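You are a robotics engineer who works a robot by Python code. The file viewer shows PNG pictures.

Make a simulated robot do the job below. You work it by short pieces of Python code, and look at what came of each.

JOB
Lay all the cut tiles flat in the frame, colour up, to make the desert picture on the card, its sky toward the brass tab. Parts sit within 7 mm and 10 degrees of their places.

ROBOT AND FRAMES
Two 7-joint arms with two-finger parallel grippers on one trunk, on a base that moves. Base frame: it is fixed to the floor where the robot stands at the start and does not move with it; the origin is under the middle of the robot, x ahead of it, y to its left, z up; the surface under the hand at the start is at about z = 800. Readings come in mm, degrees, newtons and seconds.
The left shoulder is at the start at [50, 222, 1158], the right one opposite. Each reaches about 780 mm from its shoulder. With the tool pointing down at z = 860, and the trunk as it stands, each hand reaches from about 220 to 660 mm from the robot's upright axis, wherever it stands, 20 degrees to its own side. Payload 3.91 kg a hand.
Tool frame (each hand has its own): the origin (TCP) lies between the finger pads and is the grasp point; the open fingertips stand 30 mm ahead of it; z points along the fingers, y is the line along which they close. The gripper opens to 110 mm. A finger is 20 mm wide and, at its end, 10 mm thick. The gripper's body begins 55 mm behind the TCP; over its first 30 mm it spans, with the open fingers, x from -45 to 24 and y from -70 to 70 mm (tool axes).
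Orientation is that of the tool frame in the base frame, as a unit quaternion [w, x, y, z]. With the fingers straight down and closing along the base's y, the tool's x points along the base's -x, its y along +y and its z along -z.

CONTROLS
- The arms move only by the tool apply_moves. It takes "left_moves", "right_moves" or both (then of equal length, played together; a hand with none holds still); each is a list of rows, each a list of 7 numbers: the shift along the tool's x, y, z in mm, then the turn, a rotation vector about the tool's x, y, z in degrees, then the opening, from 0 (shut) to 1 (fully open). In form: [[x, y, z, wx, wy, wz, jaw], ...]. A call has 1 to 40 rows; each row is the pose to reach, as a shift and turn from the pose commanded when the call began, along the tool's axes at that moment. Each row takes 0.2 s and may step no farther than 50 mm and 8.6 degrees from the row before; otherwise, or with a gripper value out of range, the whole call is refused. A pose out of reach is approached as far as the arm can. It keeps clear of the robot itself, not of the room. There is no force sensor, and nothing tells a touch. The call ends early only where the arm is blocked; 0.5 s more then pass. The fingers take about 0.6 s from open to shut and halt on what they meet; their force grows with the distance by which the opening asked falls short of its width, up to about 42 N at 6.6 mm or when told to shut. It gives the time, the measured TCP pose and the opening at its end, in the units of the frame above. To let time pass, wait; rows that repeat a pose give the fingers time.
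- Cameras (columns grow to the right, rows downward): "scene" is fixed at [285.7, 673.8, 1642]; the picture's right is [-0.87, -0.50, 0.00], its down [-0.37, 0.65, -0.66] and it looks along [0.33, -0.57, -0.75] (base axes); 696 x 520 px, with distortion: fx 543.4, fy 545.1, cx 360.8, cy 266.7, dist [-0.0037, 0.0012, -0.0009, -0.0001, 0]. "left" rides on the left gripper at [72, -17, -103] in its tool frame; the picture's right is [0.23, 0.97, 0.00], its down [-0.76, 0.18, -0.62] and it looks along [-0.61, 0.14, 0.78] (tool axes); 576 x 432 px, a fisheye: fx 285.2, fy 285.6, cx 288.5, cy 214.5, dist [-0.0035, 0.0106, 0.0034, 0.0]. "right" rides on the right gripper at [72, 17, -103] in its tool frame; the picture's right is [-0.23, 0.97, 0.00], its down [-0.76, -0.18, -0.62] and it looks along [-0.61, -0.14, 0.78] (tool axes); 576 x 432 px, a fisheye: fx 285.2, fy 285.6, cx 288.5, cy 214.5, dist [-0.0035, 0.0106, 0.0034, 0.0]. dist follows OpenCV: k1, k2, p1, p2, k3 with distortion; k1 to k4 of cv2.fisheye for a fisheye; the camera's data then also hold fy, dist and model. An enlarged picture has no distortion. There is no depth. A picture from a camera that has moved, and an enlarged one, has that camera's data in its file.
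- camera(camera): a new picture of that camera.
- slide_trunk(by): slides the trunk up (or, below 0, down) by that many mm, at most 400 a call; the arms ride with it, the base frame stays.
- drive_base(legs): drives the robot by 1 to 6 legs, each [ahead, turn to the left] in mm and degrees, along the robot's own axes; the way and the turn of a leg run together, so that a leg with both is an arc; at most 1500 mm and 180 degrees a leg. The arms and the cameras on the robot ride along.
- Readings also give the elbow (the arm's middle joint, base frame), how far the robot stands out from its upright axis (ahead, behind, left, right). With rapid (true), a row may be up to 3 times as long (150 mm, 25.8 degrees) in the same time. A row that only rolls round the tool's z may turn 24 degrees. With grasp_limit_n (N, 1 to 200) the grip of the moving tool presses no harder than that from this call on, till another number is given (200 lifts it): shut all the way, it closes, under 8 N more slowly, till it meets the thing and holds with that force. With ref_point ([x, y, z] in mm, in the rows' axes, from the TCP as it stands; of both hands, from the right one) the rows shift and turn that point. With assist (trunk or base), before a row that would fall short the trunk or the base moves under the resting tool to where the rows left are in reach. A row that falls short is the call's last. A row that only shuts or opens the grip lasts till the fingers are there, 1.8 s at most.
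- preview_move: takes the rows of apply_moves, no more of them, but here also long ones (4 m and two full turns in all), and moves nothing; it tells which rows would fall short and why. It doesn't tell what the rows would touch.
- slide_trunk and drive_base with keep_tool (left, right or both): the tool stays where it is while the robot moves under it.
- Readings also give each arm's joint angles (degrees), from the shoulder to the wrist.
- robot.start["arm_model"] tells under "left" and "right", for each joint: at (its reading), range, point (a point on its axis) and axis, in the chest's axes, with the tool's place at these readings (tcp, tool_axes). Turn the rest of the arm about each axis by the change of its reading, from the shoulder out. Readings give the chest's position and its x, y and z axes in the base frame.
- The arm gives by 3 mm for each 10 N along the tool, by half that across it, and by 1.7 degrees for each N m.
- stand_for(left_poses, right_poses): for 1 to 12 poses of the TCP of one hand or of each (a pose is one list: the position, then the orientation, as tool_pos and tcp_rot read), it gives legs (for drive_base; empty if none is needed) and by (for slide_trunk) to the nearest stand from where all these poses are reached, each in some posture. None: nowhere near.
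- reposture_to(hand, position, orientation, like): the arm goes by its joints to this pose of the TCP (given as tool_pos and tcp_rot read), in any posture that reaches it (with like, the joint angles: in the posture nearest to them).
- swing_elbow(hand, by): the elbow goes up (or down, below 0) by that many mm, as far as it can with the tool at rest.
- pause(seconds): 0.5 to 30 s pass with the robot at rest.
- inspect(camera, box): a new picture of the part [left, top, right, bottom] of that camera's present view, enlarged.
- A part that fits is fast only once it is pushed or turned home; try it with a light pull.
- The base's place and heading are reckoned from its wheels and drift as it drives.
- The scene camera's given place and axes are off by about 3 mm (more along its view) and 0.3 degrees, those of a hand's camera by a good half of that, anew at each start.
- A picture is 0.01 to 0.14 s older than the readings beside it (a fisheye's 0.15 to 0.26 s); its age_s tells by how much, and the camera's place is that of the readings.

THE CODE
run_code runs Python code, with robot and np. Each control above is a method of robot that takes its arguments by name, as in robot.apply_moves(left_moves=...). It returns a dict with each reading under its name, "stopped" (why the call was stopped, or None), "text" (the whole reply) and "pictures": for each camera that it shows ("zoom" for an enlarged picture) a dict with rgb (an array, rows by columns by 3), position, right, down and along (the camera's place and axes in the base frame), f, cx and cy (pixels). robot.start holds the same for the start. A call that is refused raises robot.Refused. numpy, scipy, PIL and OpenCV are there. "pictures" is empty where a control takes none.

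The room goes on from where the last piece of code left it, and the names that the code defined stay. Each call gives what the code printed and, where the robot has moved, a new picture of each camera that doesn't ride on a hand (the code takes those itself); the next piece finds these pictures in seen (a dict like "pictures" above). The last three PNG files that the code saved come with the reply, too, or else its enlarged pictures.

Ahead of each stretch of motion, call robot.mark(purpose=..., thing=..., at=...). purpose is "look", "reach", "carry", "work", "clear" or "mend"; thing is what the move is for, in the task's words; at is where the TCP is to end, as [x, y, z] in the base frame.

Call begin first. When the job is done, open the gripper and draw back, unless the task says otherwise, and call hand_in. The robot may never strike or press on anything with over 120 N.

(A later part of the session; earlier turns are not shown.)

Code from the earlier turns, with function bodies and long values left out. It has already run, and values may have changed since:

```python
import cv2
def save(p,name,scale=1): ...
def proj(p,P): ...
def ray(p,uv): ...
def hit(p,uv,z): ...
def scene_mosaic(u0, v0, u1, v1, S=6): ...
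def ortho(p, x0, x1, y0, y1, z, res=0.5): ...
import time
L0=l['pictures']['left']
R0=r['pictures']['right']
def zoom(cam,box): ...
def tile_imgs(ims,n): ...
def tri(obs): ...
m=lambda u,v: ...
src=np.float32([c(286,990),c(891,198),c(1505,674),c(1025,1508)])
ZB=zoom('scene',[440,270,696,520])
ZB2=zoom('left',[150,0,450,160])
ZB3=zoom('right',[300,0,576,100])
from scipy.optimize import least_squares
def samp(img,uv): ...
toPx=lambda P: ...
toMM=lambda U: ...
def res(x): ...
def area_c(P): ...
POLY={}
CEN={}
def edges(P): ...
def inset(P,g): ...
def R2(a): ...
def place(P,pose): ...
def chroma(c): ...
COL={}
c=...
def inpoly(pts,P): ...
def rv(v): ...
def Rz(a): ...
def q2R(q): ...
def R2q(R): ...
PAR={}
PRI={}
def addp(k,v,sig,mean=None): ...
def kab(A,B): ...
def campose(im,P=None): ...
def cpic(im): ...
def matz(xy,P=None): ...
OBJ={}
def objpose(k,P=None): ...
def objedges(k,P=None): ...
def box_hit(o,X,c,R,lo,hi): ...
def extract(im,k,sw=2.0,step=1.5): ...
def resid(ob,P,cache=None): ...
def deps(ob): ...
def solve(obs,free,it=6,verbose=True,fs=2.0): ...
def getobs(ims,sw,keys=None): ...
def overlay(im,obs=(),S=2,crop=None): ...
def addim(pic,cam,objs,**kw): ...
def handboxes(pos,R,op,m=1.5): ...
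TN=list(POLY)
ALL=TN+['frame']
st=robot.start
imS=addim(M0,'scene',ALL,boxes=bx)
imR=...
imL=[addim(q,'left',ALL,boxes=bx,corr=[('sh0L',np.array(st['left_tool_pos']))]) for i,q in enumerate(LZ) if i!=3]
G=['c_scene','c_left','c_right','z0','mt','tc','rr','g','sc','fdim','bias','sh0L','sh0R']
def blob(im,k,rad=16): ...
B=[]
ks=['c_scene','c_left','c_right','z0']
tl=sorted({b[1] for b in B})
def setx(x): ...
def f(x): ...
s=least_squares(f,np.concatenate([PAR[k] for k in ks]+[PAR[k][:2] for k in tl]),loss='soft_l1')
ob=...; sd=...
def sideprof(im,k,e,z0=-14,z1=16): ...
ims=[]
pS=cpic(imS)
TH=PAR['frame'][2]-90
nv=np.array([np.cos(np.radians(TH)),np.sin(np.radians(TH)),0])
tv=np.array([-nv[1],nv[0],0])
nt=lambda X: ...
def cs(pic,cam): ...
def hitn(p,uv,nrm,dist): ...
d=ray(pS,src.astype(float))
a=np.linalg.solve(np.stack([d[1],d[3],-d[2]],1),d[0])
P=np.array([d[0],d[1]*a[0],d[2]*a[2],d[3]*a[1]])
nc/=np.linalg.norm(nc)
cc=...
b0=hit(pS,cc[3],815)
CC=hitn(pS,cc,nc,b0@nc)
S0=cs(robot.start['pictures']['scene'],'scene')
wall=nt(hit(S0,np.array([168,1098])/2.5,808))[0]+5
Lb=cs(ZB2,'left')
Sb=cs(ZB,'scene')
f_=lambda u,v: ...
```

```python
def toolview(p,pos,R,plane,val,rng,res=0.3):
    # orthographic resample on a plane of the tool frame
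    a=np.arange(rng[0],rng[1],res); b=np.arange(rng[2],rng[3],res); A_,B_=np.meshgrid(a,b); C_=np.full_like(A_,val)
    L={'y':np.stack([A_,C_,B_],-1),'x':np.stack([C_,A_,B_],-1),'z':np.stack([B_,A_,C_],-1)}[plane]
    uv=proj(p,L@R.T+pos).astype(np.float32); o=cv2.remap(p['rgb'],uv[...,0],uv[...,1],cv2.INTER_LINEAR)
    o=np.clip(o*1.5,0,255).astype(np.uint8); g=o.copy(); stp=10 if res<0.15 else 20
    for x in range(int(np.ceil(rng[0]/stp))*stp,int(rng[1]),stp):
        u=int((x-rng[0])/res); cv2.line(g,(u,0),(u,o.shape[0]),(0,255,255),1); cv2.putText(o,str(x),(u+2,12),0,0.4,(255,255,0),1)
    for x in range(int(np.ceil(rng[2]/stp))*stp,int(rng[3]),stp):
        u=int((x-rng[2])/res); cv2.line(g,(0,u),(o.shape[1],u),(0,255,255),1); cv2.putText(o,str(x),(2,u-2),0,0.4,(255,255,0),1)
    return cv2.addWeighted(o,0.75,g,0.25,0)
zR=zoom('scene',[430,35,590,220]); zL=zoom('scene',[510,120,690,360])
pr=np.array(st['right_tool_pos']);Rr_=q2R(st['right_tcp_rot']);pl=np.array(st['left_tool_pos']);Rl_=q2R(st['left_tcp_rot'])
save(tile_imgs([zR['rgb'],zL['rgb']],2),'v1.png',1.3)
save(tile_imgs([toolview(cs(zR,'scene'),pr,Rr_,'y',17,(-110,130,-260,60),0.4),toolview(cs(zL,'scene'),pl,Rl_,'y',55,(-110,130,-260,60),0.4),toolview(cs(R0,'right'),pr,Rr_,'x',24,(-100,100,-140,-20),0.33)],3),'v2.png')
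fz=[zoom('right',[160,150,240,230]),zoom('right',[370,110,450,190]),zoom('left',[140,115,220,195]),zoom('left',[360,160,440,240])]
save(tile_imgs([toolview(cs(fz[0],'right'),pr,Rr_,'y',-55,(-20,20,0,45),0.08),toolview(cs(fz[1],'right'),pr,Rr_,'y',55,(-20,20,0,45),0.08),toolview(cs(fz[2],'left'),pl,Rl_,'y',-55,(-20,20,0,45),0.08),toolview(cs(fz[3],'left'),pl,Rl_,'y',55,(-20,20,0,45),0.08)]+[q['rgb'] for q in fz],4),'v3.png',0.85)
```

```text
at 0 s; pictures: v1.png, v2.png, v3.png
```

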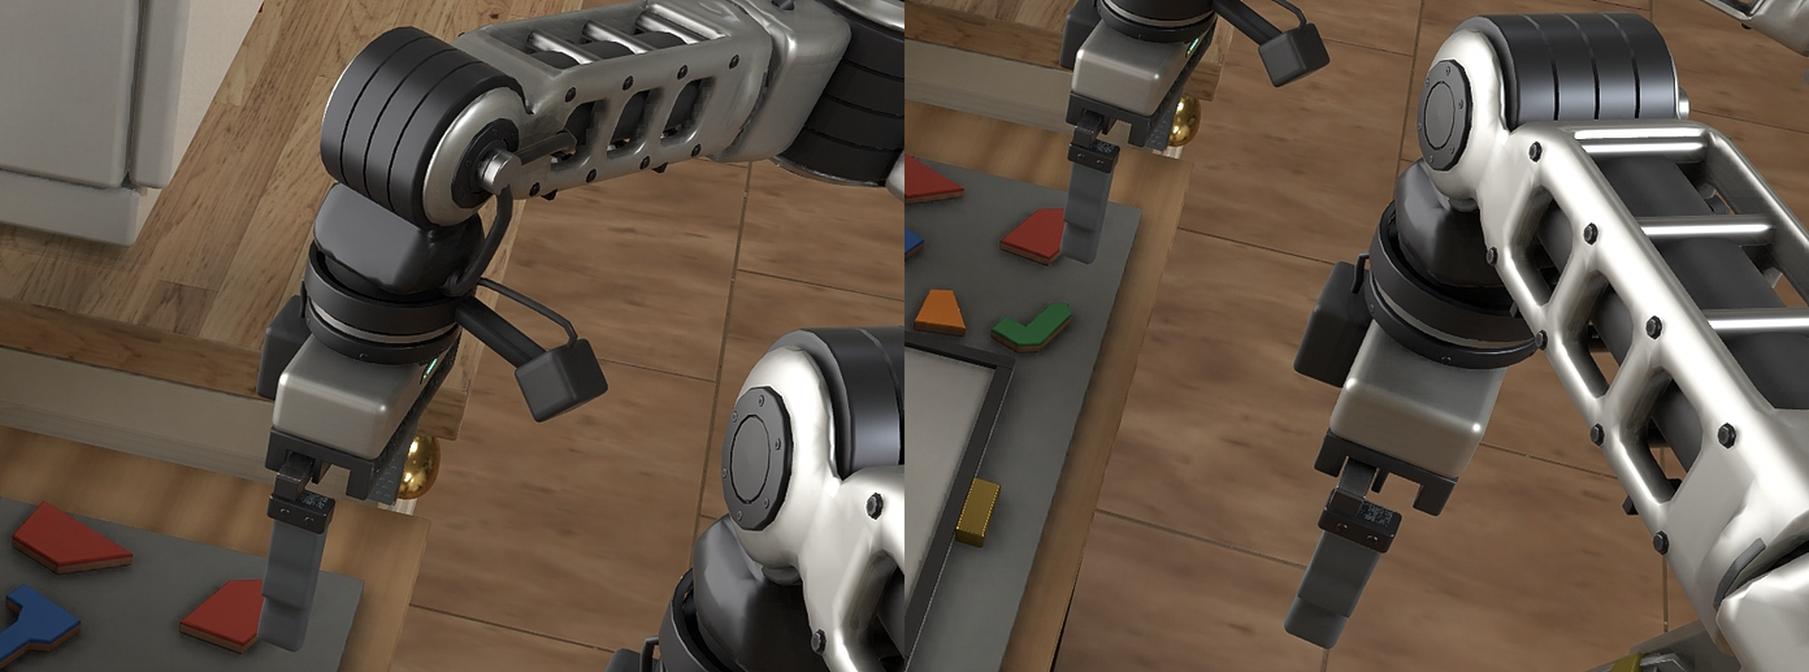

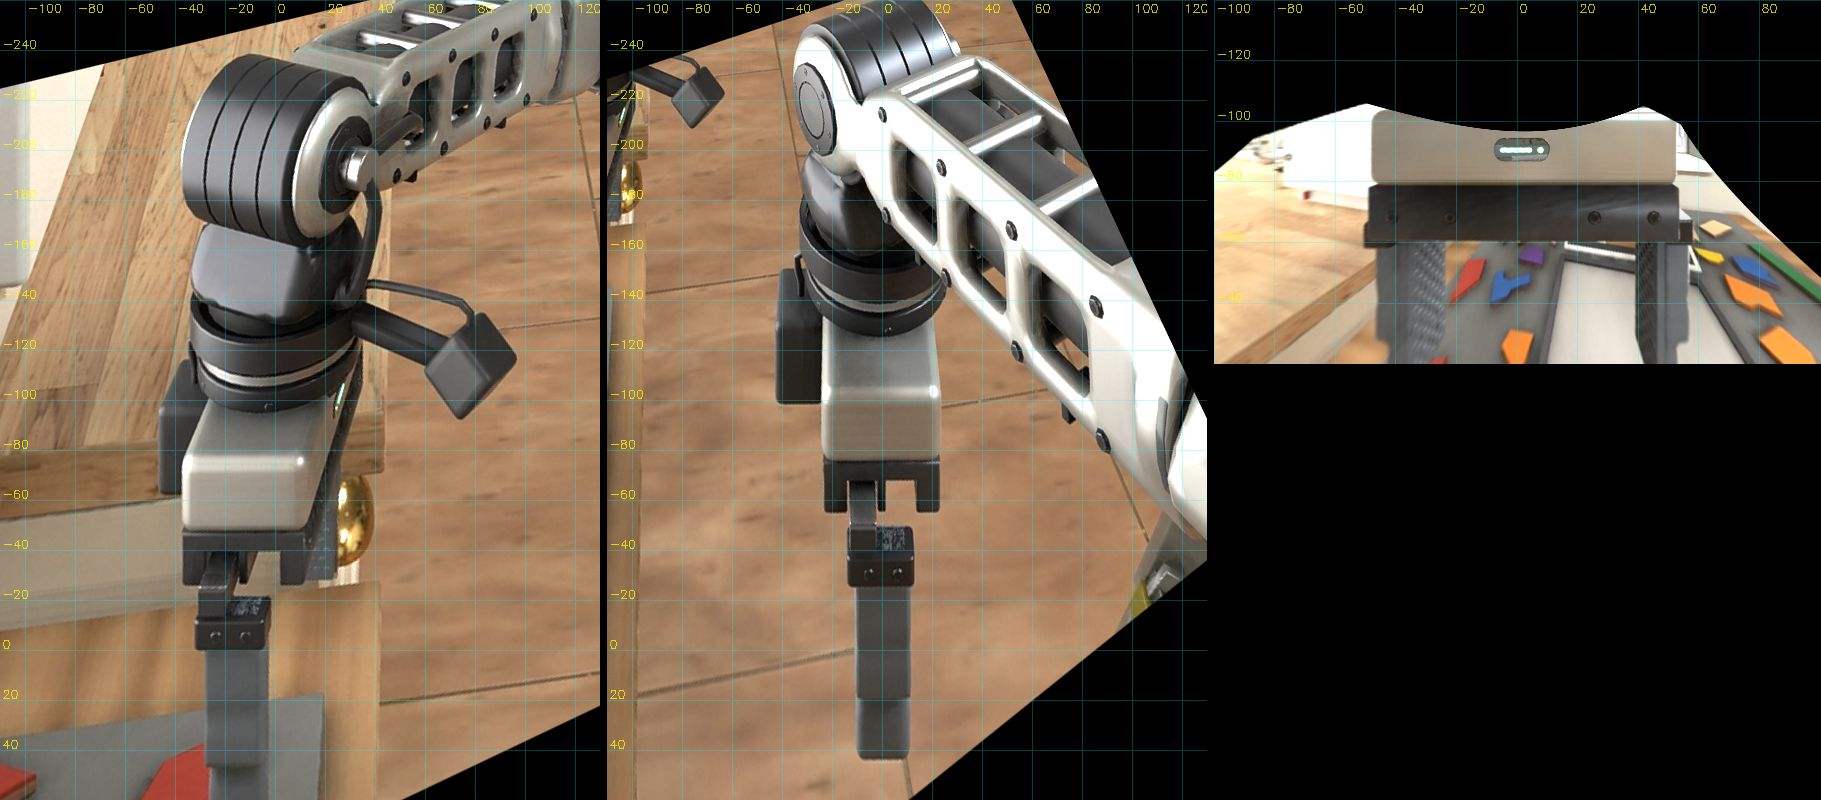

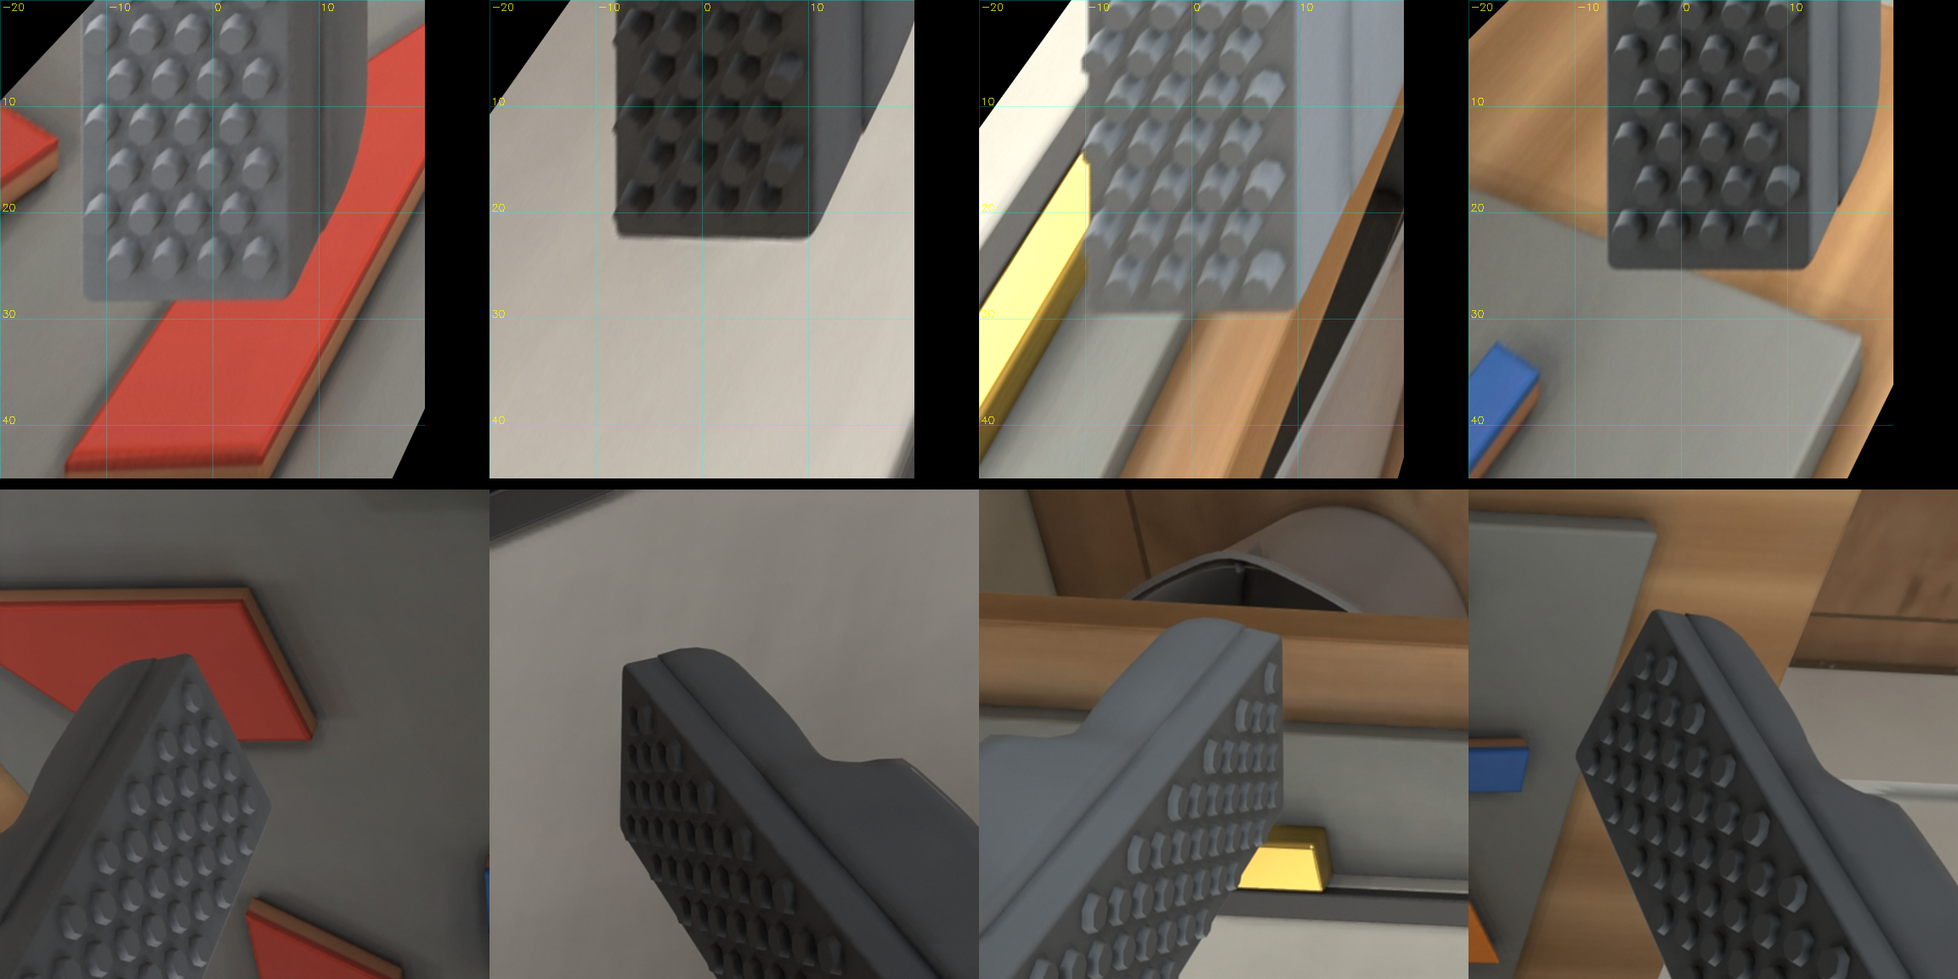

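```python
robot.mark(purpose='reach',thing='the tiles and the frame',at=[727,52,1057])
r=robot.drive_base(legs=[[264,9.8]])
print(r['text']); LAST=r
```

```text
t: 1.7
left_tool_pos: [496.9, 274.7, 1146.6]
left_tcp_rot: [-0.002, -0.086, 0.996, -0.001]
left_opening: 110.2
left_joint angles: [-12.4, 127.8, 46.3, 130.0, -43.6, 85.9, -121.8]
left_elbow: [291.6, 480.7, 1344.9]
right_tool_pos: [731.8, 52.1, 1057.0]
right_tcp_rot: [-0.002, -0.086, 0.996, -0.001]
right_opening: 110.1
right_joint angles: [96.3, 19.2, -81.7, 85.5, -84.8, 100.8, -112.7]
right_elbow: [648.0, -220.9, 1190.5]
trunk travel left (down, up): [-400.0, 82.0]
robot x, y, heading: [266.3, 20.5, 9.9]
stands out: [510.0, 293.0, 518.0, 365.0]
chest position: [267.0, 21.9, 1157.7]
chest axes: [[0.9854, 0.1704, -0.0024], [-0.1704, 0.9854, 0.0003], [0.0024, 0.0002, 1.0]]
at 2 s; pictures: scene
```

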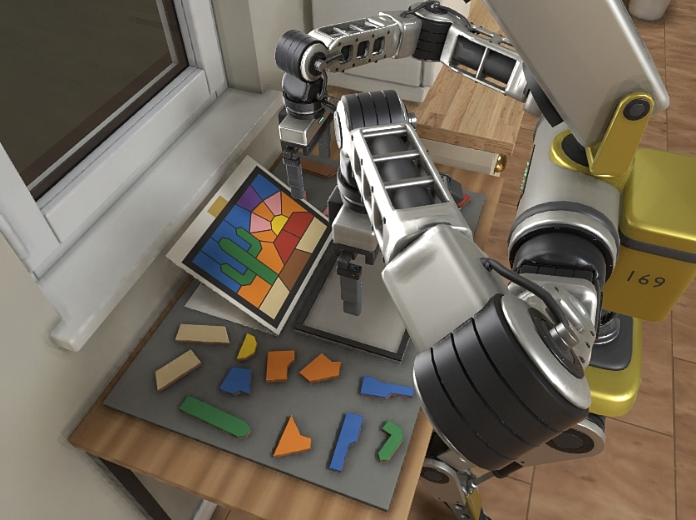

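```python
r=robot.camera(camera='left'); print(r.keys()); L1=r['pictures']['left']; R1=robot.camera(camera='right')['pictures']['right']
save(tile_imgs([L1['rgb'],R1['rgb']],2),'v1.png',1.6)
print({k:v for k,v in L1.items() if k!='rgb'},{k:v for k,v in R1.items() if k!='rgb'})
for hand,q in(('left',L1),('right',R1)):
    Rt=q2R(LAST[hand+'_tcp_rot']); print(Rt.T@(q['position']-LAST[hand+'_tool_pos']),(Rt.T@np.stack([q['right'],q['down'],q['along']],1)).T.round(4).tolist())
for hand,q in(('left',L0),('right',R0)):
    Rt=q2R(st[hand+'_tcp_rot']); print(Rt.T@(q['position']-st[hand+'_tool_pos']),(Rt.T@np.stack([q['right'],q['down'],q['along']],1)).T.round(4).tolist())
print(LAST['left_tcp_rot'],LAST['left_tool_pos'])
```

```text
dict_keys(['stopped', 'text', 'taken', 'pictures'])
{'position': array([ 427.5,  247.4, 1252. ]), 'right': array([-0.3904,  0.9207, -0.0012]), 'down': array([0.7214, 0.3066, 0.6208]), 'along': array([ 0.5719,  0.2415, -0.784 ]), 'f': 285.2, 'cx': 288.5, 'cy': 214.5, 'fy': 285.6, 'dist': array([-0.0035,  0.0106,  0.0034,  0.    ]), 'model': 'fisheye', 'age_s': 0.254} {'position': array([ 658.3,   56.8, 1159.8]), 'right': array([ 0.0587,  0.9983, -0.0023]), 'down': array([ 0.783 , -0.0447,  0.6204]), 'along': array([ 0.6193, -0.0382, -0.7843]), 'f': 285.2, 'cx': 288.5, 'cy': 214.5, 'fy': 285.6, 'dist': array([-0.0035,  0.0106,  0.0034,  0.    ]), 'model': 'fisheye', 'age_s': 0.222}
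[  73.49001528  -15.17342281 -105.07042826] [[0.2268, 0.974, 0.0005], [-0.7607, 0.1774, -0.6243], [-0.6081, 0.1412, 0.7812]]
[  72.03343419   17.05998567 -102.52961156] [[-0.229, 0.9735, -0.0003], [-0.7612, -0.1793, -0.6233], [-0.6068, -0.1425, 0.782]]
[  73.29125321  -17.1        -104.44679125] [[0.2265, 0.974, 0.0007], [-0.7623, 0.1777, -0.6223], [-0.6062, 0.1403, 0.7828]]
[  73.33585336   17.85336415 -103.6       ] [[-0.2244, 0.9746, 0.0007], [-0.7625, -0.1752, -0.6229], [-0.6069, -0.1403, 0.7823]]
[-0.002, -0.086, 0.996, -0.001] [496.9, 274.7, 1146.6]
at 2 s; pictures: v1.png
```

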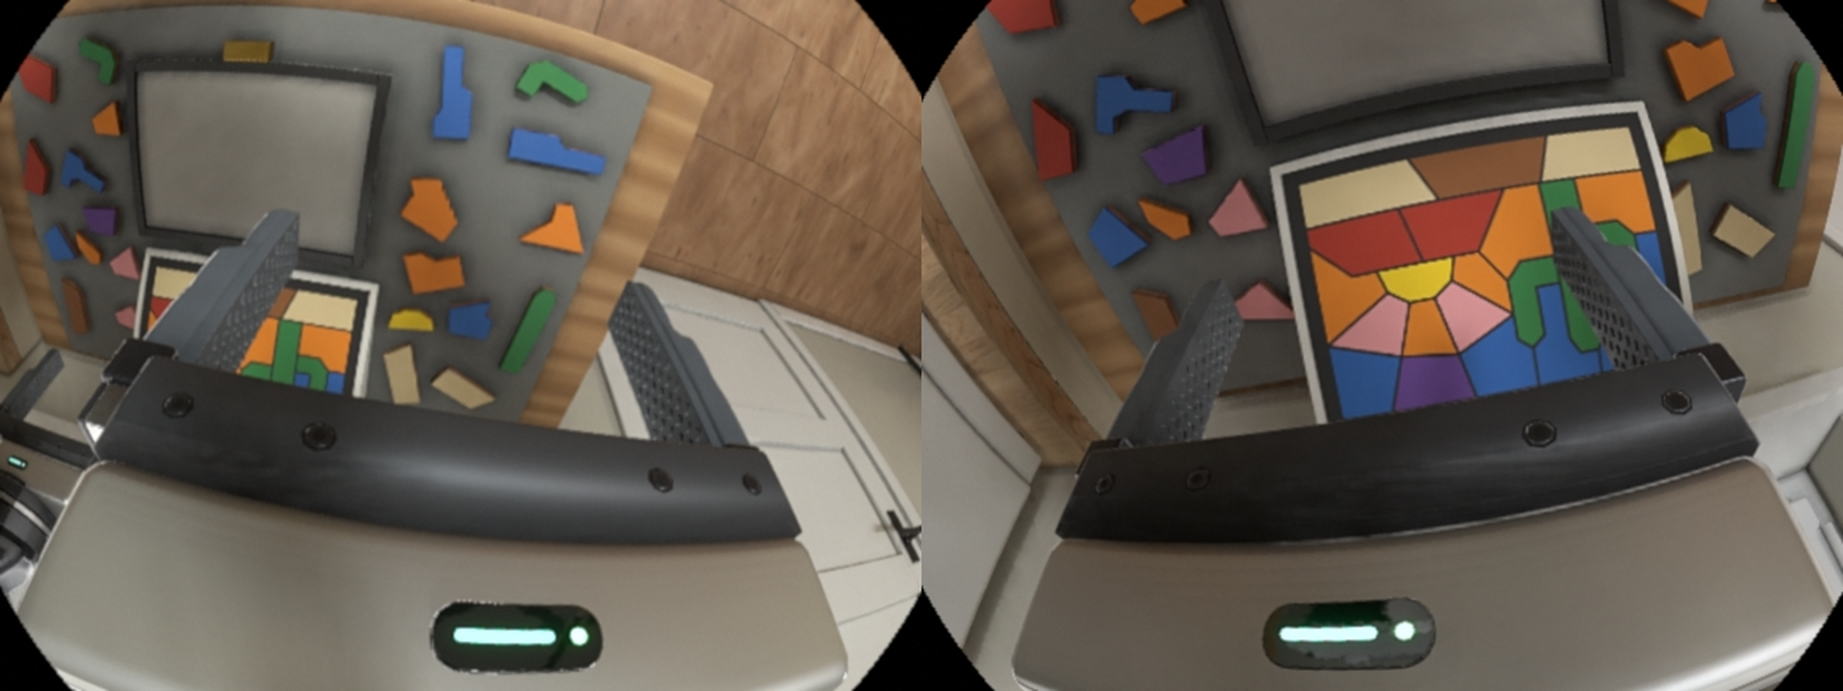

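```python
def mount(hand):
    s=1 if hand=='left' else -1; a=np.radians(13);b=np.radians(38.5)
    al=np.array([-np.sin(b)*np.cos(a),s*np.sin(b)*np.sin(a),np.cos(b)]); ri=np.array([s*np.sin(a),np.cos(a),0])
    return np.array([72.1,-s*16.65,-103.]),np.stack([ri,np.cross(al,ri),al],1)
def tool_from_pic(p,hand):
    Rc=np.stack([p['right'],p['down'],p['along']],1);U,_,Vt=np.linalg.svd(Rc);Rc=U@Vt
    m,Rm=mount(hand); R=Rc@Rm.T; return p['position']-R@m,R
addp('base1',np.zeros(6),[6,6,.3,.03,.03,.6]); BP=np.array([266.,20.,0.])
def corr(key,piv,p,R):
    s=PAR[key];Rs=rv(s[3:]); return piv+Rs@(p-piv)+s[:3],Rs@R
def handboxes(pos,R,op,m=1.5):
    pos=np.array(pos,float)
    return [(pos,R,[-10-m,op/2-m,-30],[10+m,op/2+15,30+m]),(pos,R,[-10-m,-op/2-15,-30],[10+m,-op/2+m,30+m]),
            (pos,R,[-15,op/2-m,-60],[15,op/2+17,-24]),(pos,R,[-15,-op/2-17,-60],[15,-op/2+m,-24]),(pos,R,[-25,-54,-105],[25,54,-55])]
SH=[]; PAIRS=[]
def shot(hand,pts,objs,size=130,sig=(1,1,1,.1,.1,.1),maxn=8):
    p=robot.camera(camera=hand)['pictures'][hand]; pos,R=tool_from_pic(p,hand)
    PAIRS.append((hand,pos,R,np.array(LAST[hand+'_tool_pos']),q2R(LAST[hand+'_tcp_rot'])))
    key='sh%d'%len(SH); addp(key,np.zeros(6),sig); op=LAST[hand+'_opening']
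    S=dict(key=key,hand=hand,pos=pos,R=R,op=op,full=p); SH.append(S)
    cr=[(key,pos),('base1',BP)]
    imf=dict(pic=p,cam=hand,corr=cr); pc=cpic(imf); wp,wR=wtool(S); bx=handboxes(wp,wR,op)
    pts=np.asarray(pts,float); ok=np.ones(len(pts),bool)
    for b in bx: ok&=~box_hit(pc['position'],pts,*b)
    u=proj(pc,pts[ok]); u=u[(u[:,0]>25)&(u[:,0]<551)&(u[:,1]>8)&(u[:,1]<330)]
    ims=[]
    while len(u)>2 and len(ims)<maxn:
        best=None
        for x in np.arange(u[:,0].min()-12,max(u[:,0].max()+13-size,u[:,0].min()-11)+8,8):
            for y in np.arange(u[:,1].min()-12,max(u[:,1].max()+13-size,u[:,1].min()-11)+8,8):
                xx=np.clip(x,0,576-size);yy=np.clip(y,0,432-size)
                m=(u[:,0]>xx+7)&(u[:,0]<xx+size-7)&(u[:,1]>yy+7)&(u[:,1]<yy+size-7)
                if best is None or m.sum()>best[0]: best=(m.sum(),xx,yy,m)
        if best[0]<3: break
        _,x,y,m=best; z=zoom(hand,[x,y,x+size,y+size]); ims.append(addim(z,hand,objs,boxes=bx,corr=cr,S=S)); u=u[~m]
    S['ims']=ims; S['imf']=addim(p,hand,objs,boxes=bx,corr=cr,S=S)
    return S
def wtool(S):
    p,R=corr(S['key'],S['pos'],S['pos'],S['R']); return corr('base1',BP,p,R)
def outline(k,step=6):
    t,Ro=objpose(k);A,d,nn,L,H,tc,rr=objedges(k)
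    X=np.concatenate([A[i]+np.arange(0,L[i],step)[:,None]*d[i] for i in range(len(A))])
    return np.c_[X,np.full(len(X),H)]@Ro.T+t
t0=time.time()
pts=np.concatenate([outline(k) for k in ALL])
S1=shot('left',pts,ALL,size=110,maxn=12); S2=shot('right',pts,ALL,size=110,maxn=10)
print(time.time()-t0,len(S1['ims']),len(S2['ims']))
def blobinit(S,keys):
    B=[(k,blob(S['imf'],k,20)) for k in keys]; B=[b for b in B if b[1] is not None]; p=cpic(S['imf'])
    return [(k,(hit(p,u,objpose(k)[0][2]+9)[:2]-PAR[k][:2]).round(1)) for k,u in B]
print(blobinit(S1,TN)); print(blobinit(S2,TN))
```

```text
40.512877464294434 11 10
[('blue1', array([11.7,  1.2])), ('blue2', array([12.4,  2.2])), ('blue3', array([14.7,  4.7])), ('blue4', array([10.6,  3.2])), ('purple', array([14.3,  5.1])), ('blue5', array([14.9,  5.7])), ('orangeT', array([13.8,  6. ])), ('orangeR', array([10.4,  1.2])), ('sun', array([9.2, 3.5])), ('redL', array([14.4,  7.2])), ('redR', array([16.9,  8.1])), ('orangeC', array([11.1,  2.5])), ('orangeB', array([10.1,  2.9])), ('trunk', array([9.4, 2.7])), ('armL', array([11.5,  1.3])), ('armR', array([15.,  4.])), ('brown', array([10.2, 10.2]))]
[('blue3', array([12.3,  0. ])), ('blue4', array([10.9, -1.1])), ('purple', array([12.1,  0.5])), ('blue5', array([12.2,  1. ])), ('pinkR', array([9.6, 1.6])), ('orangeL', array([11.1,  1.6])), ('sun', array([10.8, -1.9])), ('redL', array([12.2,  1.9])), ('orangeB', array([11.3, -2.2])), ('trunk', array([10.2, -1.6]))]
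at 2 s; pictures: 094_zoom.png, 095_zoom.png, 096_zoom.png
```

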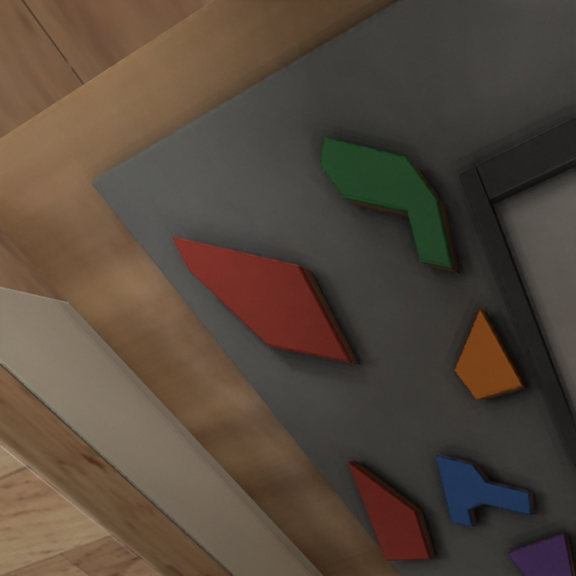

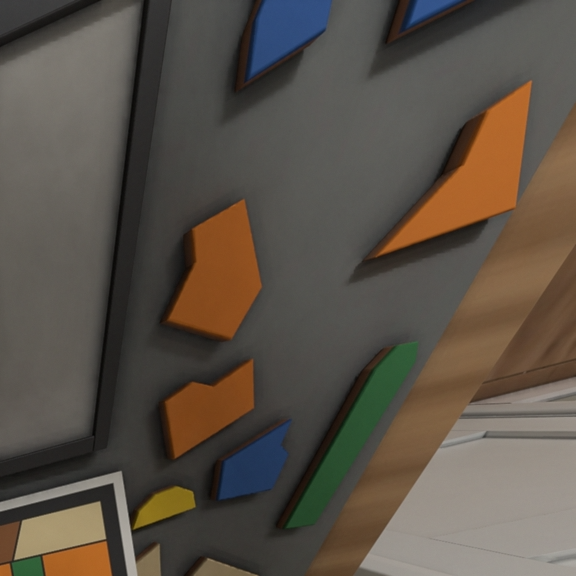

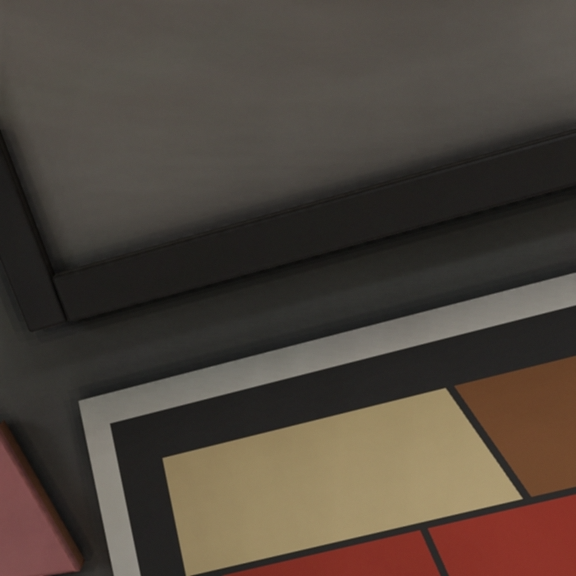

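```python
# fingertip corner rays (camera frame), from the rectified views
FT=[]
for hand,z,pos,R,y,xs,zt in [('right',fz[0],pr,Rr_,-55,(-12.2,7.2),28.2),('right',fz[1],pr,Rr_,55,(-8.2,10.2),22.3),('left',fz[2],pl,Rl_,-55,(-9.8,9.9),29.4),('left',fz[3],pl,Rl_,55,(-7.0,12.1),25.3)]:
    o,Rc=campose(dict(pic=z,cam=hand))
    for sx,x in zip((-1,1),xs):
        d=Rc.T@(R@np.array([x,y,zt])+pos-o); FT.append((hand,d/np.linalg.norm(d),sx,np.sign(y),110.0))
addp('fing',[9.9,0.6,29.8],[0.3,0.6,0.3])
def camtool(hand,P=None):
    P=P or PAR; m,Rm=mount(hand); c=P['c_'+hand]; return m+Rm@c[:3],Rm@rv(c[3:])
def ftres(P):
    r=[]
    for hand,d,sx,sy,op in FT:
        o,Rc=camtool(hand,P); w,dl,zt=P['fing']; X=Rc.T@(np.array([sx*w,sy*(op/2+dl),zt])-o); r+=list((X/X[2]-d/d[2])[:2]*X[2])
    return np.array(r)/0.2
def solve(obs,free,it=6,verbose=True,fs=2.0,extra=None):
    free=list(dict.fromkeys(free)); off={};n=0
    for k in free: off[k]=n;n+=len(PAR[k])
    for _ in range(it):
        Hs=np.zeros((n,n));gv=np.zeros(n); cache={}; pc={}; allr=[]
        def pert(k,i):
            if (k,i) not in pc:
                P=dict(PAR);P[k]=PAR[k].copy();P[k][i]+=1e-4;pc[k,i]=(P,{})
            return pc[k,i]
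        for ob in obs:
            r=resid(ob,PAR,cache); sig=np.hypot(0.5/ob['ppm'],0.06)/ob['w']; allr.append(r)
            cnt=np.bincount(ob['e'])[ob['e']]
            w=1/sig/np.sqrt(1+(r/sig/fs)**2)/np.sqrt(np.maximum(1,cnt/4)); cols=[];J=[]
            for k in deps(ob):
                if k not in off: continue
                for i in range(len(PAR[k])):
                    P,cc=pert(k,i); J.append((resid(ob,P,cc)-r)/1e-4*w);cols.append(off[k]+i)
            if not J: continue
            J=np.array(J);Hs[np.ix_(cols,cols)]+=J@J.T;gv[cols]+=J@(r*w)
        for fn,ks in [(ftres,['c_left','c_right','fing'])]+(extra or []):
            cols=[];J=[];r=None
            for k in ks:
                if k not in off: continue
                if r is None: r=fn(PAR)
                for i in range(len(PAR[k])): J.append((fn(pert(k,i)[0])-r)/1e-4);cols.append(off[k]+i)
            if J: J=np.array(J);Hs[np.ix_(cols,cols)]+=J@J.T;gv[cols]+=J@r
        for k in free:
            s=slice(off[k],off[k]+len(PAR[k]));mu,sg=PRI[k];Hs[s,s]+=np.diag(1/sg**2);gv[s]+=(PAR[k]-mu)/sg**2
        dx=-np.linalg.solve(Hs,gv)
        for k in free: PAR[k]=PAR[k]+dx[off[k]:off[k]+len(PAR[k])]
        if np.abs(dx).max()<0.005: break
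    sd=np.sqrt(np.diag(np.linalg.inv(Hs))); allr=np.concatenate(allr) if allr else np.zeros(1)
    if verbose: print('n',len(allr),'med|r| %.3f'%np.median(np.abs(allr)),'frac>0.5 %.2f'%(np.abs(allr)>0.5).mean())
    return {k:sd[off[k]:off[k]+len(PAR[k])] for k in free}
def blobfit(S,keys,free,rad=20):
    B=[(k,blob(S['imf'],k,rad)) for k in keys]; B=[b for b in B if b[1] is not None]
    def fn(P):
        o,Rc=campose(S['imf'],P); p=dict(S['imf']['pic']); p.update(position=o,right=Rc[:,0],down=Rc[:,1],along=Rc[:,2])
        r=np.concatenate([hit(p,u,objpose(k)[0][2]+9)[:2]-PAR[k][:2] for k,u in B if k[:3] not in('bro',)]); return np.arcsinh(r/0.7)
    return (fn,free)
def rebox(S):
    wp,wR=wtool(S); bx=handboxes(wp,wR,S['op'])
    for im in S['ims']+[S['imf']]: im['boxes']=bx
ob0=getobs([imS]+imR+imL,1.2)
for k in('sh0L','sh0R'): PRI[k]=(np.zeros(6),np.array([.7,.7,.7,.1,.1,.1]))
sd=solve(ob0,ALL+G+['fing'])
for k in G+['frame','fing']: print(k,PAR[k].round(3),sd[k].round(2))
print(ftres(PAR).round(1))
PAR['base1'][:2]=[-11,-2]; PRI['base1']=(np.zeros(6),np.array([15,15,.3,.03,.03,1]))
solve([],['base1',S1['key'],S2['key']],extra=[blobfit(S1,TN,['base1',S1['key']]),blobfit(S2,TN,['base1',S2['key']])],it=15)
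print(PAR['base1'],PAR[S1['key']],PAR[S2['key']]); rebox(S1);rebox(S2)
for sw in(2.5,1.5):
    ob1=getobs(S1['ims']+S2['ims'],sw); solve(ob1,['base1',S1['key'],S2['key']],fs=4)
ob1=getobs(S1['ims']+S2['ims'],1.2)
sd=solve(ob0+ob1,ALL+G+['fing','base1',S1['key'],S2['key']])
for k in G+['frame','fing','base1',S1['key'],S2['key']]: print(k,PAR[k].round(3),sd[k].round(2))
print(ftres(PAR).round(1))
save(tile_imgs([overlay(i,ob1,1) for i in S2['ims'][:9]],3),'v1.png')
```

```text
n 6746 med|r| 0.061 frac>0.5 0.01
c_scene [ 1.055  1.852  0.195  0.219  0.281 -0.035] [1.24 0.95 1.9  0.03 0.06 0.06]
c_left [-0.814 -0.271  2.897  0.151 -0.078  0.031] [0.29 0.36 1.06 0.09 0.09 0.07]
c_right [-1.429 -0.291  2.314 -0.149  0.059  0.13 ] [0.28 0.34 1.06 0.09 0.09 0.07]
z0 [811.483] [1.46]
mt [-0.001  0.005] [0.02 0.02]
tc [2.68] [0.15]
rr [0.356] [0.22]
g [0.745] [0.03]
sc [0.004] [0.]
fdim [131.004  90.823  11.283   8.916   5.089] [0.32 0.23 0.08 0.18 0.18]
bias [-0.054 -0.091 -0.203] [0.09 0.1  0.08]
sh0L [-0.401  0.568 -0.617 -0.006  0.049 -0.032] [0.59 0.58 0.55 0.08 0.09 0.08]
sh0R [ 1.351 -0.562  0.674  0.024 -0.072 -0.007] [0.56 0.59 0.55 0.08 0.09 0.08]
frame [595.194  76.374  99.895] [0.98 0.57 0.08]
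fing [ 9.683  0.524 29.72 ] [0.1  0.39 0.3 ]
[ 0.2 -0.  -0.1 -0.5  0.   0.5 -0.2 -0.6 -0.1 -0.1 -0.3  0.3  0.3 -0.2
 -0.2  0.3]
n 1 med|r| 0.000 frac>0.5 0.00
[-1.24396004e+01  5.44233070e-01  2.41778932e-01  7.91975148e-03
 -1.71191012e-02 -2.81187809e-01] [-1.46895388 -0.98264375  0.92145198 -0.02102412  0.09935858 -0.19231564] [ 1.41446018  0.98516048  1.76499679  0.04270109 -0.0756566   0.09087979]
n 10087 med|r| 0.117 frac>0.5 0.09
n 10249 med|r| 0.114 frac>0.5 0.07
n 17003 med|r| 0.082 frac>0.5 0.04
c_scene [ 1.74   0.629  2.282  0.187  0.31  -0.027] [1.18 0.81 1.7  0.02 0.05 0.06]
c_left [-0.686 -0.247  2.573  0.146 -0.139  0.098] [0.24 0.32 1.05 0.07 0.08 0.06]
c_right [-1.516 -0.381  1.849 -0.214  0.095  0.138] [0.24 0.31 1.05 0.07 0.07 0.06]
z0 [813.259] [1.38]
mt [-0.003  0.002] [0.02 0.02]
tc [2.51] [0.1]
rr [0.391] [0.17]
g [0.696] [0.02]
sc [-0.] [0.]
fdim [130.407  90.44   11.368   8.984   4.974] [0.29 0.2  0.05 0.13 0.11]
bias [-0.056 -0.189 -0.184] [0.06 0.04 0.05]
sh0L [ 0.147  0.261 -0.796  0.003  0.06   0.032] [0.57 0.56 0.48 0.07 0.07 0.08]
sh0R [ 0.996 -0.159  0.733  0.013 -0.019 -0.047] [0.55 0.57 0.46 0.06 0.07 0.08]
frame [593.957  76.358  99.866] [0.93 0.57 0.08]
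fing [ 9.71   0.666 29.73 ] [0.1  0.39 0.29]
base1 [-1.3928e+01 -6.0300e-01  1.9000e-02  4.0000e-03 -1.5000e-02 -2.9700e-01] [1.13 1.14 0.28 0.03 0.03 0.09]
sh0 [-1.045 -1.714 -0.874  0.006 -0.011 -0.171] [0.77 0.76 0.5  0.07 0.07 0.08]
sh1 [ 0.984  1.711  1.09   0.046 -0.076  0.056] [0.77 0.77 0.52 0.07 0.07 0.08]
[ 0.2 -0.2 -0.1 -0.5 -0.2  0.4 -0.4 -0.5 -0.1  0.3 -0.5  0.7  0.6 -0.5
  0.  -0.1]
at 2 s; pictures: v1.png
```

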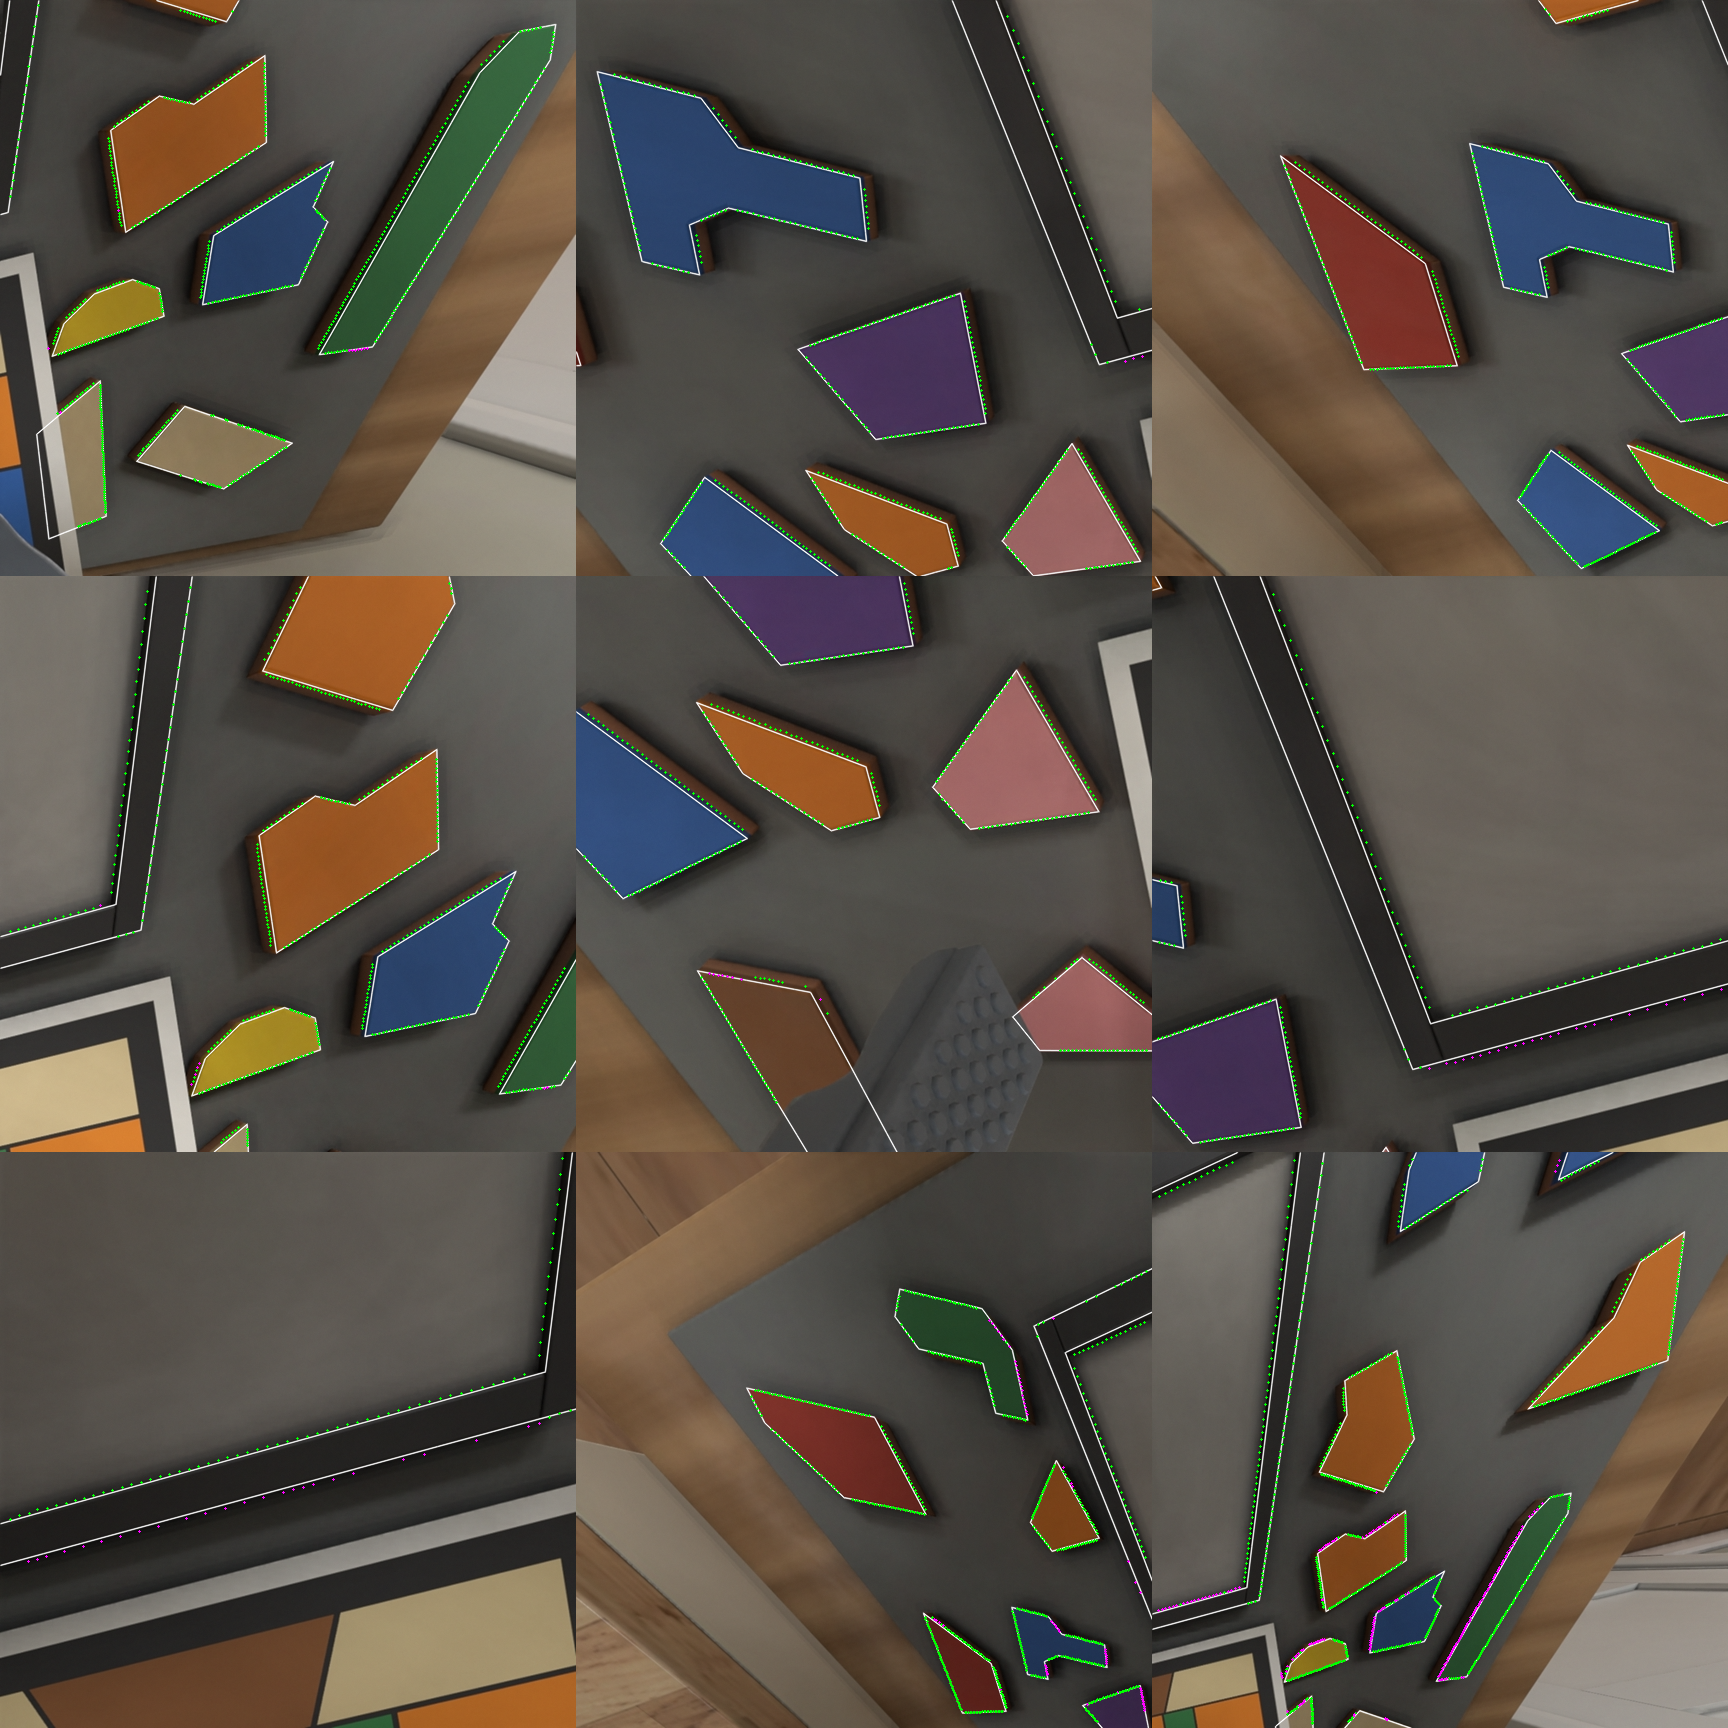

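```python
print(L1['position'],S1['full']['position'],[i['pic']['position'].tolist() for i in S1['ims'][::4]],R1['position'],S2['full']['position'])
PAR['sc'][:]=0; PRI['sc']=(np.zeros(1),np.array([0.0005]))
pS=cpic(imS); TH=PAR['frame'][2]-90; nv=np.array([np.cos(np.radians(TH)),np.sin(np.radians(TH)),0]); tv=np.array([-nv[1],nv[0],0])
d=ray(pS,src.astype(float)); a=np.linalg.solve(np.stack([d[1],d[3],-d[2]],1),d[0]); P=np.array([d[0],d[1]*a[0],d[2]*a[2],d[3]*a[1]])
nc=np.cross(P[1]-P[0],P[3]-P[0]);nc/=np.linalg.norm(nc)
b0=hit(pS,cc[3],PAR['z0'][0]+3.5); CC=hitn(pS,cc,nc,b0@nc); print('card',nt(CC),'pic width',np.linalg.norm(np.diff(hitn(pS,src[:2],nc,b0@nc),axis=0)))
S0=cs(robot.start['pictures']['scene'],'scene')
print('table',nt(hit(S0,np.array([[168,1098],[745,332],[1258,452],[1010,1290]])/2.5,809)))
zs=zoom('scene',[35,290,135,365]); zs2=zoom('scene',[215,70,315,145]); zs3=zoom('right',[0,230,150,380]); zs4=zoom('left',[330,150,480,300])
save(tile_imgs([zs['rgb'],zs2['rgb'],zs3['rgb'],zs4['rgb']],2),'v1.png',1.2)
def target(n):
    f=PAR['frame']; return np.r_[f[:2]+R2(f[2])@CEN[n],f[2]]
def strip(Q,u,lo,hi):
    # points of the outline within the finger's strip
    P=[]
    for a,b in zip(Q,np.roll(Q,-1,0)):
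        s=np.linspace(0,1,int(np.linalg.norm(b-a)/0.25)+2)[:,None]; P.append(a+(b-a)*s)
    P=np.concatenate(P); x=P@u; return P[(x>=lo)&(x<=hi)]
def cands(n):
    Q=inset(POLY[n],0.7); d,nn,L=edges(Q); out=[]; seen=[]
    for i in range(len(Q)):
        if L[i]<9: continue
        y=nn[i]; 
        if any(abs(y@s)>0.9999 for s in seen): continue
        seen.append(y); u=np.array([y[1],-y[0]])
        for c in np.arange(-30,30.1,1):
            P=strip(Q,u,c-9.5,c+9.5)
            if len(P)<10: continue
            yy=P@y; xx=P@u-c; w=yy.max()-yy.min()
            if w>92: continue
            A=xx[yy>yy.max()-0.03];B=xx[yy<yy.min()+0.03]
            sa,sb=np.ptp(A),np.ptp(B)
            if max(sa,sb)<8: continue
            if sb>sa: A,B,sg=B,A,-1
            else: sg=1
            if np.ptp(B)>3: mar=min(A.max(),B.max())-max(A.min(),B.min()); kind='par'; q=min(mar,12)/12
            else:
                xb=B.mean(); mar=min(xb-A.min(),A.max()-xb)
                if abs(xb)<8: kind='vtx'; q=0.85*min(min(mar,9.5-abs(xb)),6)/6
                else:
                    m=(np.abs(xx-xb)<2)&(np.abs(yy*sg-(yy*sg).min())<4); sl=np.degrees(np.arctan(np.ptp(yy[m])/max(np.ptp(xx[m]),1e-3)))
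                    kind='sl%d'%sl; q=0.45*(1-sl/25) if mar>-0.6 else -1
            if q<=0.1: continue
            out.append(dict(n=n,c=u*c+y*(yy.max()+yy.min())/2,y=y,w=w,q=q,kind=kind,off=c))
    return out
CAND={n:cands(n) for n in TN}
for n in TN:
    by={}
    for g in CAND[n]:
        k=int(round(np.degrees(np.arctan2(g['y'][1],g['y'][0]))))%180; s=g['q']-abs(g['off'])/40
        if k not in by or s>by[k][0]: by[k]=(s,g)
    print(n,[(k,g['kind'],round(g['w']),int(g['off']),round(float(s),2)) for k,(s,g) in sorted(by.items(),key=lambda x:-x[1][0])])
```

```text
[ 427.5  247.4 1252. ] [ 427.5  247.4 1252. ] [[427.5, 247.4, 1252.0], [427.5, 247.4, 1252.0], [427.5, 247.4, 1252.0]] [ 658.3   56.8 1159.8] [ 658.3   56.8 1159.8]
card [[ 920.2  133.5  953.9]
 [ 918.6 -167.   954.7]
 [ 721.7 -165.6  818.1]
 [ 722.6  133.4  816.8]] pic width 257.5948846340366
table [[ 956.   424.1  809. ]
 [ 949.7 -460.8  809. ]
 [ 413.  -450.5  809. ]
 [ 417.9  353.7  809. ]]
blue1 [(0, 'par', 29, -2, 0.93)]
blue2 [(90, 'par', 87, 0, 1.0), (0, 'par', 27, -2, 0.95), (150, 'vtx', 38, -21, -0.22)]
blue3 [(90, 'par', 69, 0, 1.0), (0, 'par', 48, 12, 0.69)]
blue4 [(13, 'vtx', 50, 0, 0.85), (115, 'vtx', 51, 10, 0.6), (90, 'vtx', 52, -11, 0.57), (0, 'sl12', 51, 4, 0.12)]
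purple [(160, 'vtx', 57, -2, 0.79), (13, 'vtx', 59, 6, 0.7), (90, 'vtx', 37, 14, 0.5), (82, 'sl8', 36, 0, 0.31)]
blue5 [(72, 'vtx', 52, -9, 0.62), (0, 'vtx', 50, 10, 0.6), (90, 'sl18', 51, 0, 0.12), (160, 'vtx', 53, -13, -0.15)]
pinkL [(115, 'vtx', 44, -1, 0.82), (51, 'vtx', 42, 4, 0.75), (12, 'vtx', 45, -8, 0.64), (125, 'sl9', 44, -1, 0.25)]
orangeT [(82, 'vtx', 39, -3, 0.78), (12, 'vtx', 37, 6, 0.7), (160, 'vtx', 38, -9, 0.62), (90, 'sl8', 39, 0, 0.31)]
pinkR [(120, 'vtx', 39, 0, 0.85), (72, 'vtx', 42, -1, 0.82), (55, 'sl17', 44, 6, -0.01)]
orangeL [(51, 'vtx', 26, 8, 0.65), (34, 'sl17', 25, 0, 0.14), (163, 'sl16', 39, 6, -0.0)]
orangeR [(120, 'vtx', 62, -1, 0.82), (0, 'vtx', 49, -2, 0.8), (17, 'sl16', 50, 0, 0.15)]
sun [(90, 'par', 25, 0, 1.0)]
redL [(90, 'par', 41, 0, 1.0), (146, 'vtx', 63, 1, 0.82), (13, 'vtx', 74, 5, 0.72)]
redR [(90, 'par', 41, 0, 1.0), (0, 'sl13', 72, 16, -0.19)]
orangeC [(90, 'par', 53, 6, 0.85), (146, 'vtx', 50, -3, 0.78), (0, 'vtx', 52, 8, 0.65), (135, 'sl11', 29, 28, -0.45)]
orangeB [(0, 'par', 57, 0, 1.0), (90, 'par', 47, 10, 0.75)]
trunk [(0, 'par', 27, 0, 1.0)]
armL [(0, 'par', 19, 3, 0.93), (90, 'par', 19, -14, 0.65)]
armR [(0, 'par', 19, 4, 0.9), (90, 'par', 19, -14, 0.65)]
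tanL [(90, 'par', 35, 0, 1.0), (159, 'vtx', 77, 0, 0.85)]
brown [(90, 'par', 35, 0, 1.0)]
tanR [(90, 'par', 35, 0, 1.0)]
at 2 s; pictures: v1.png
```

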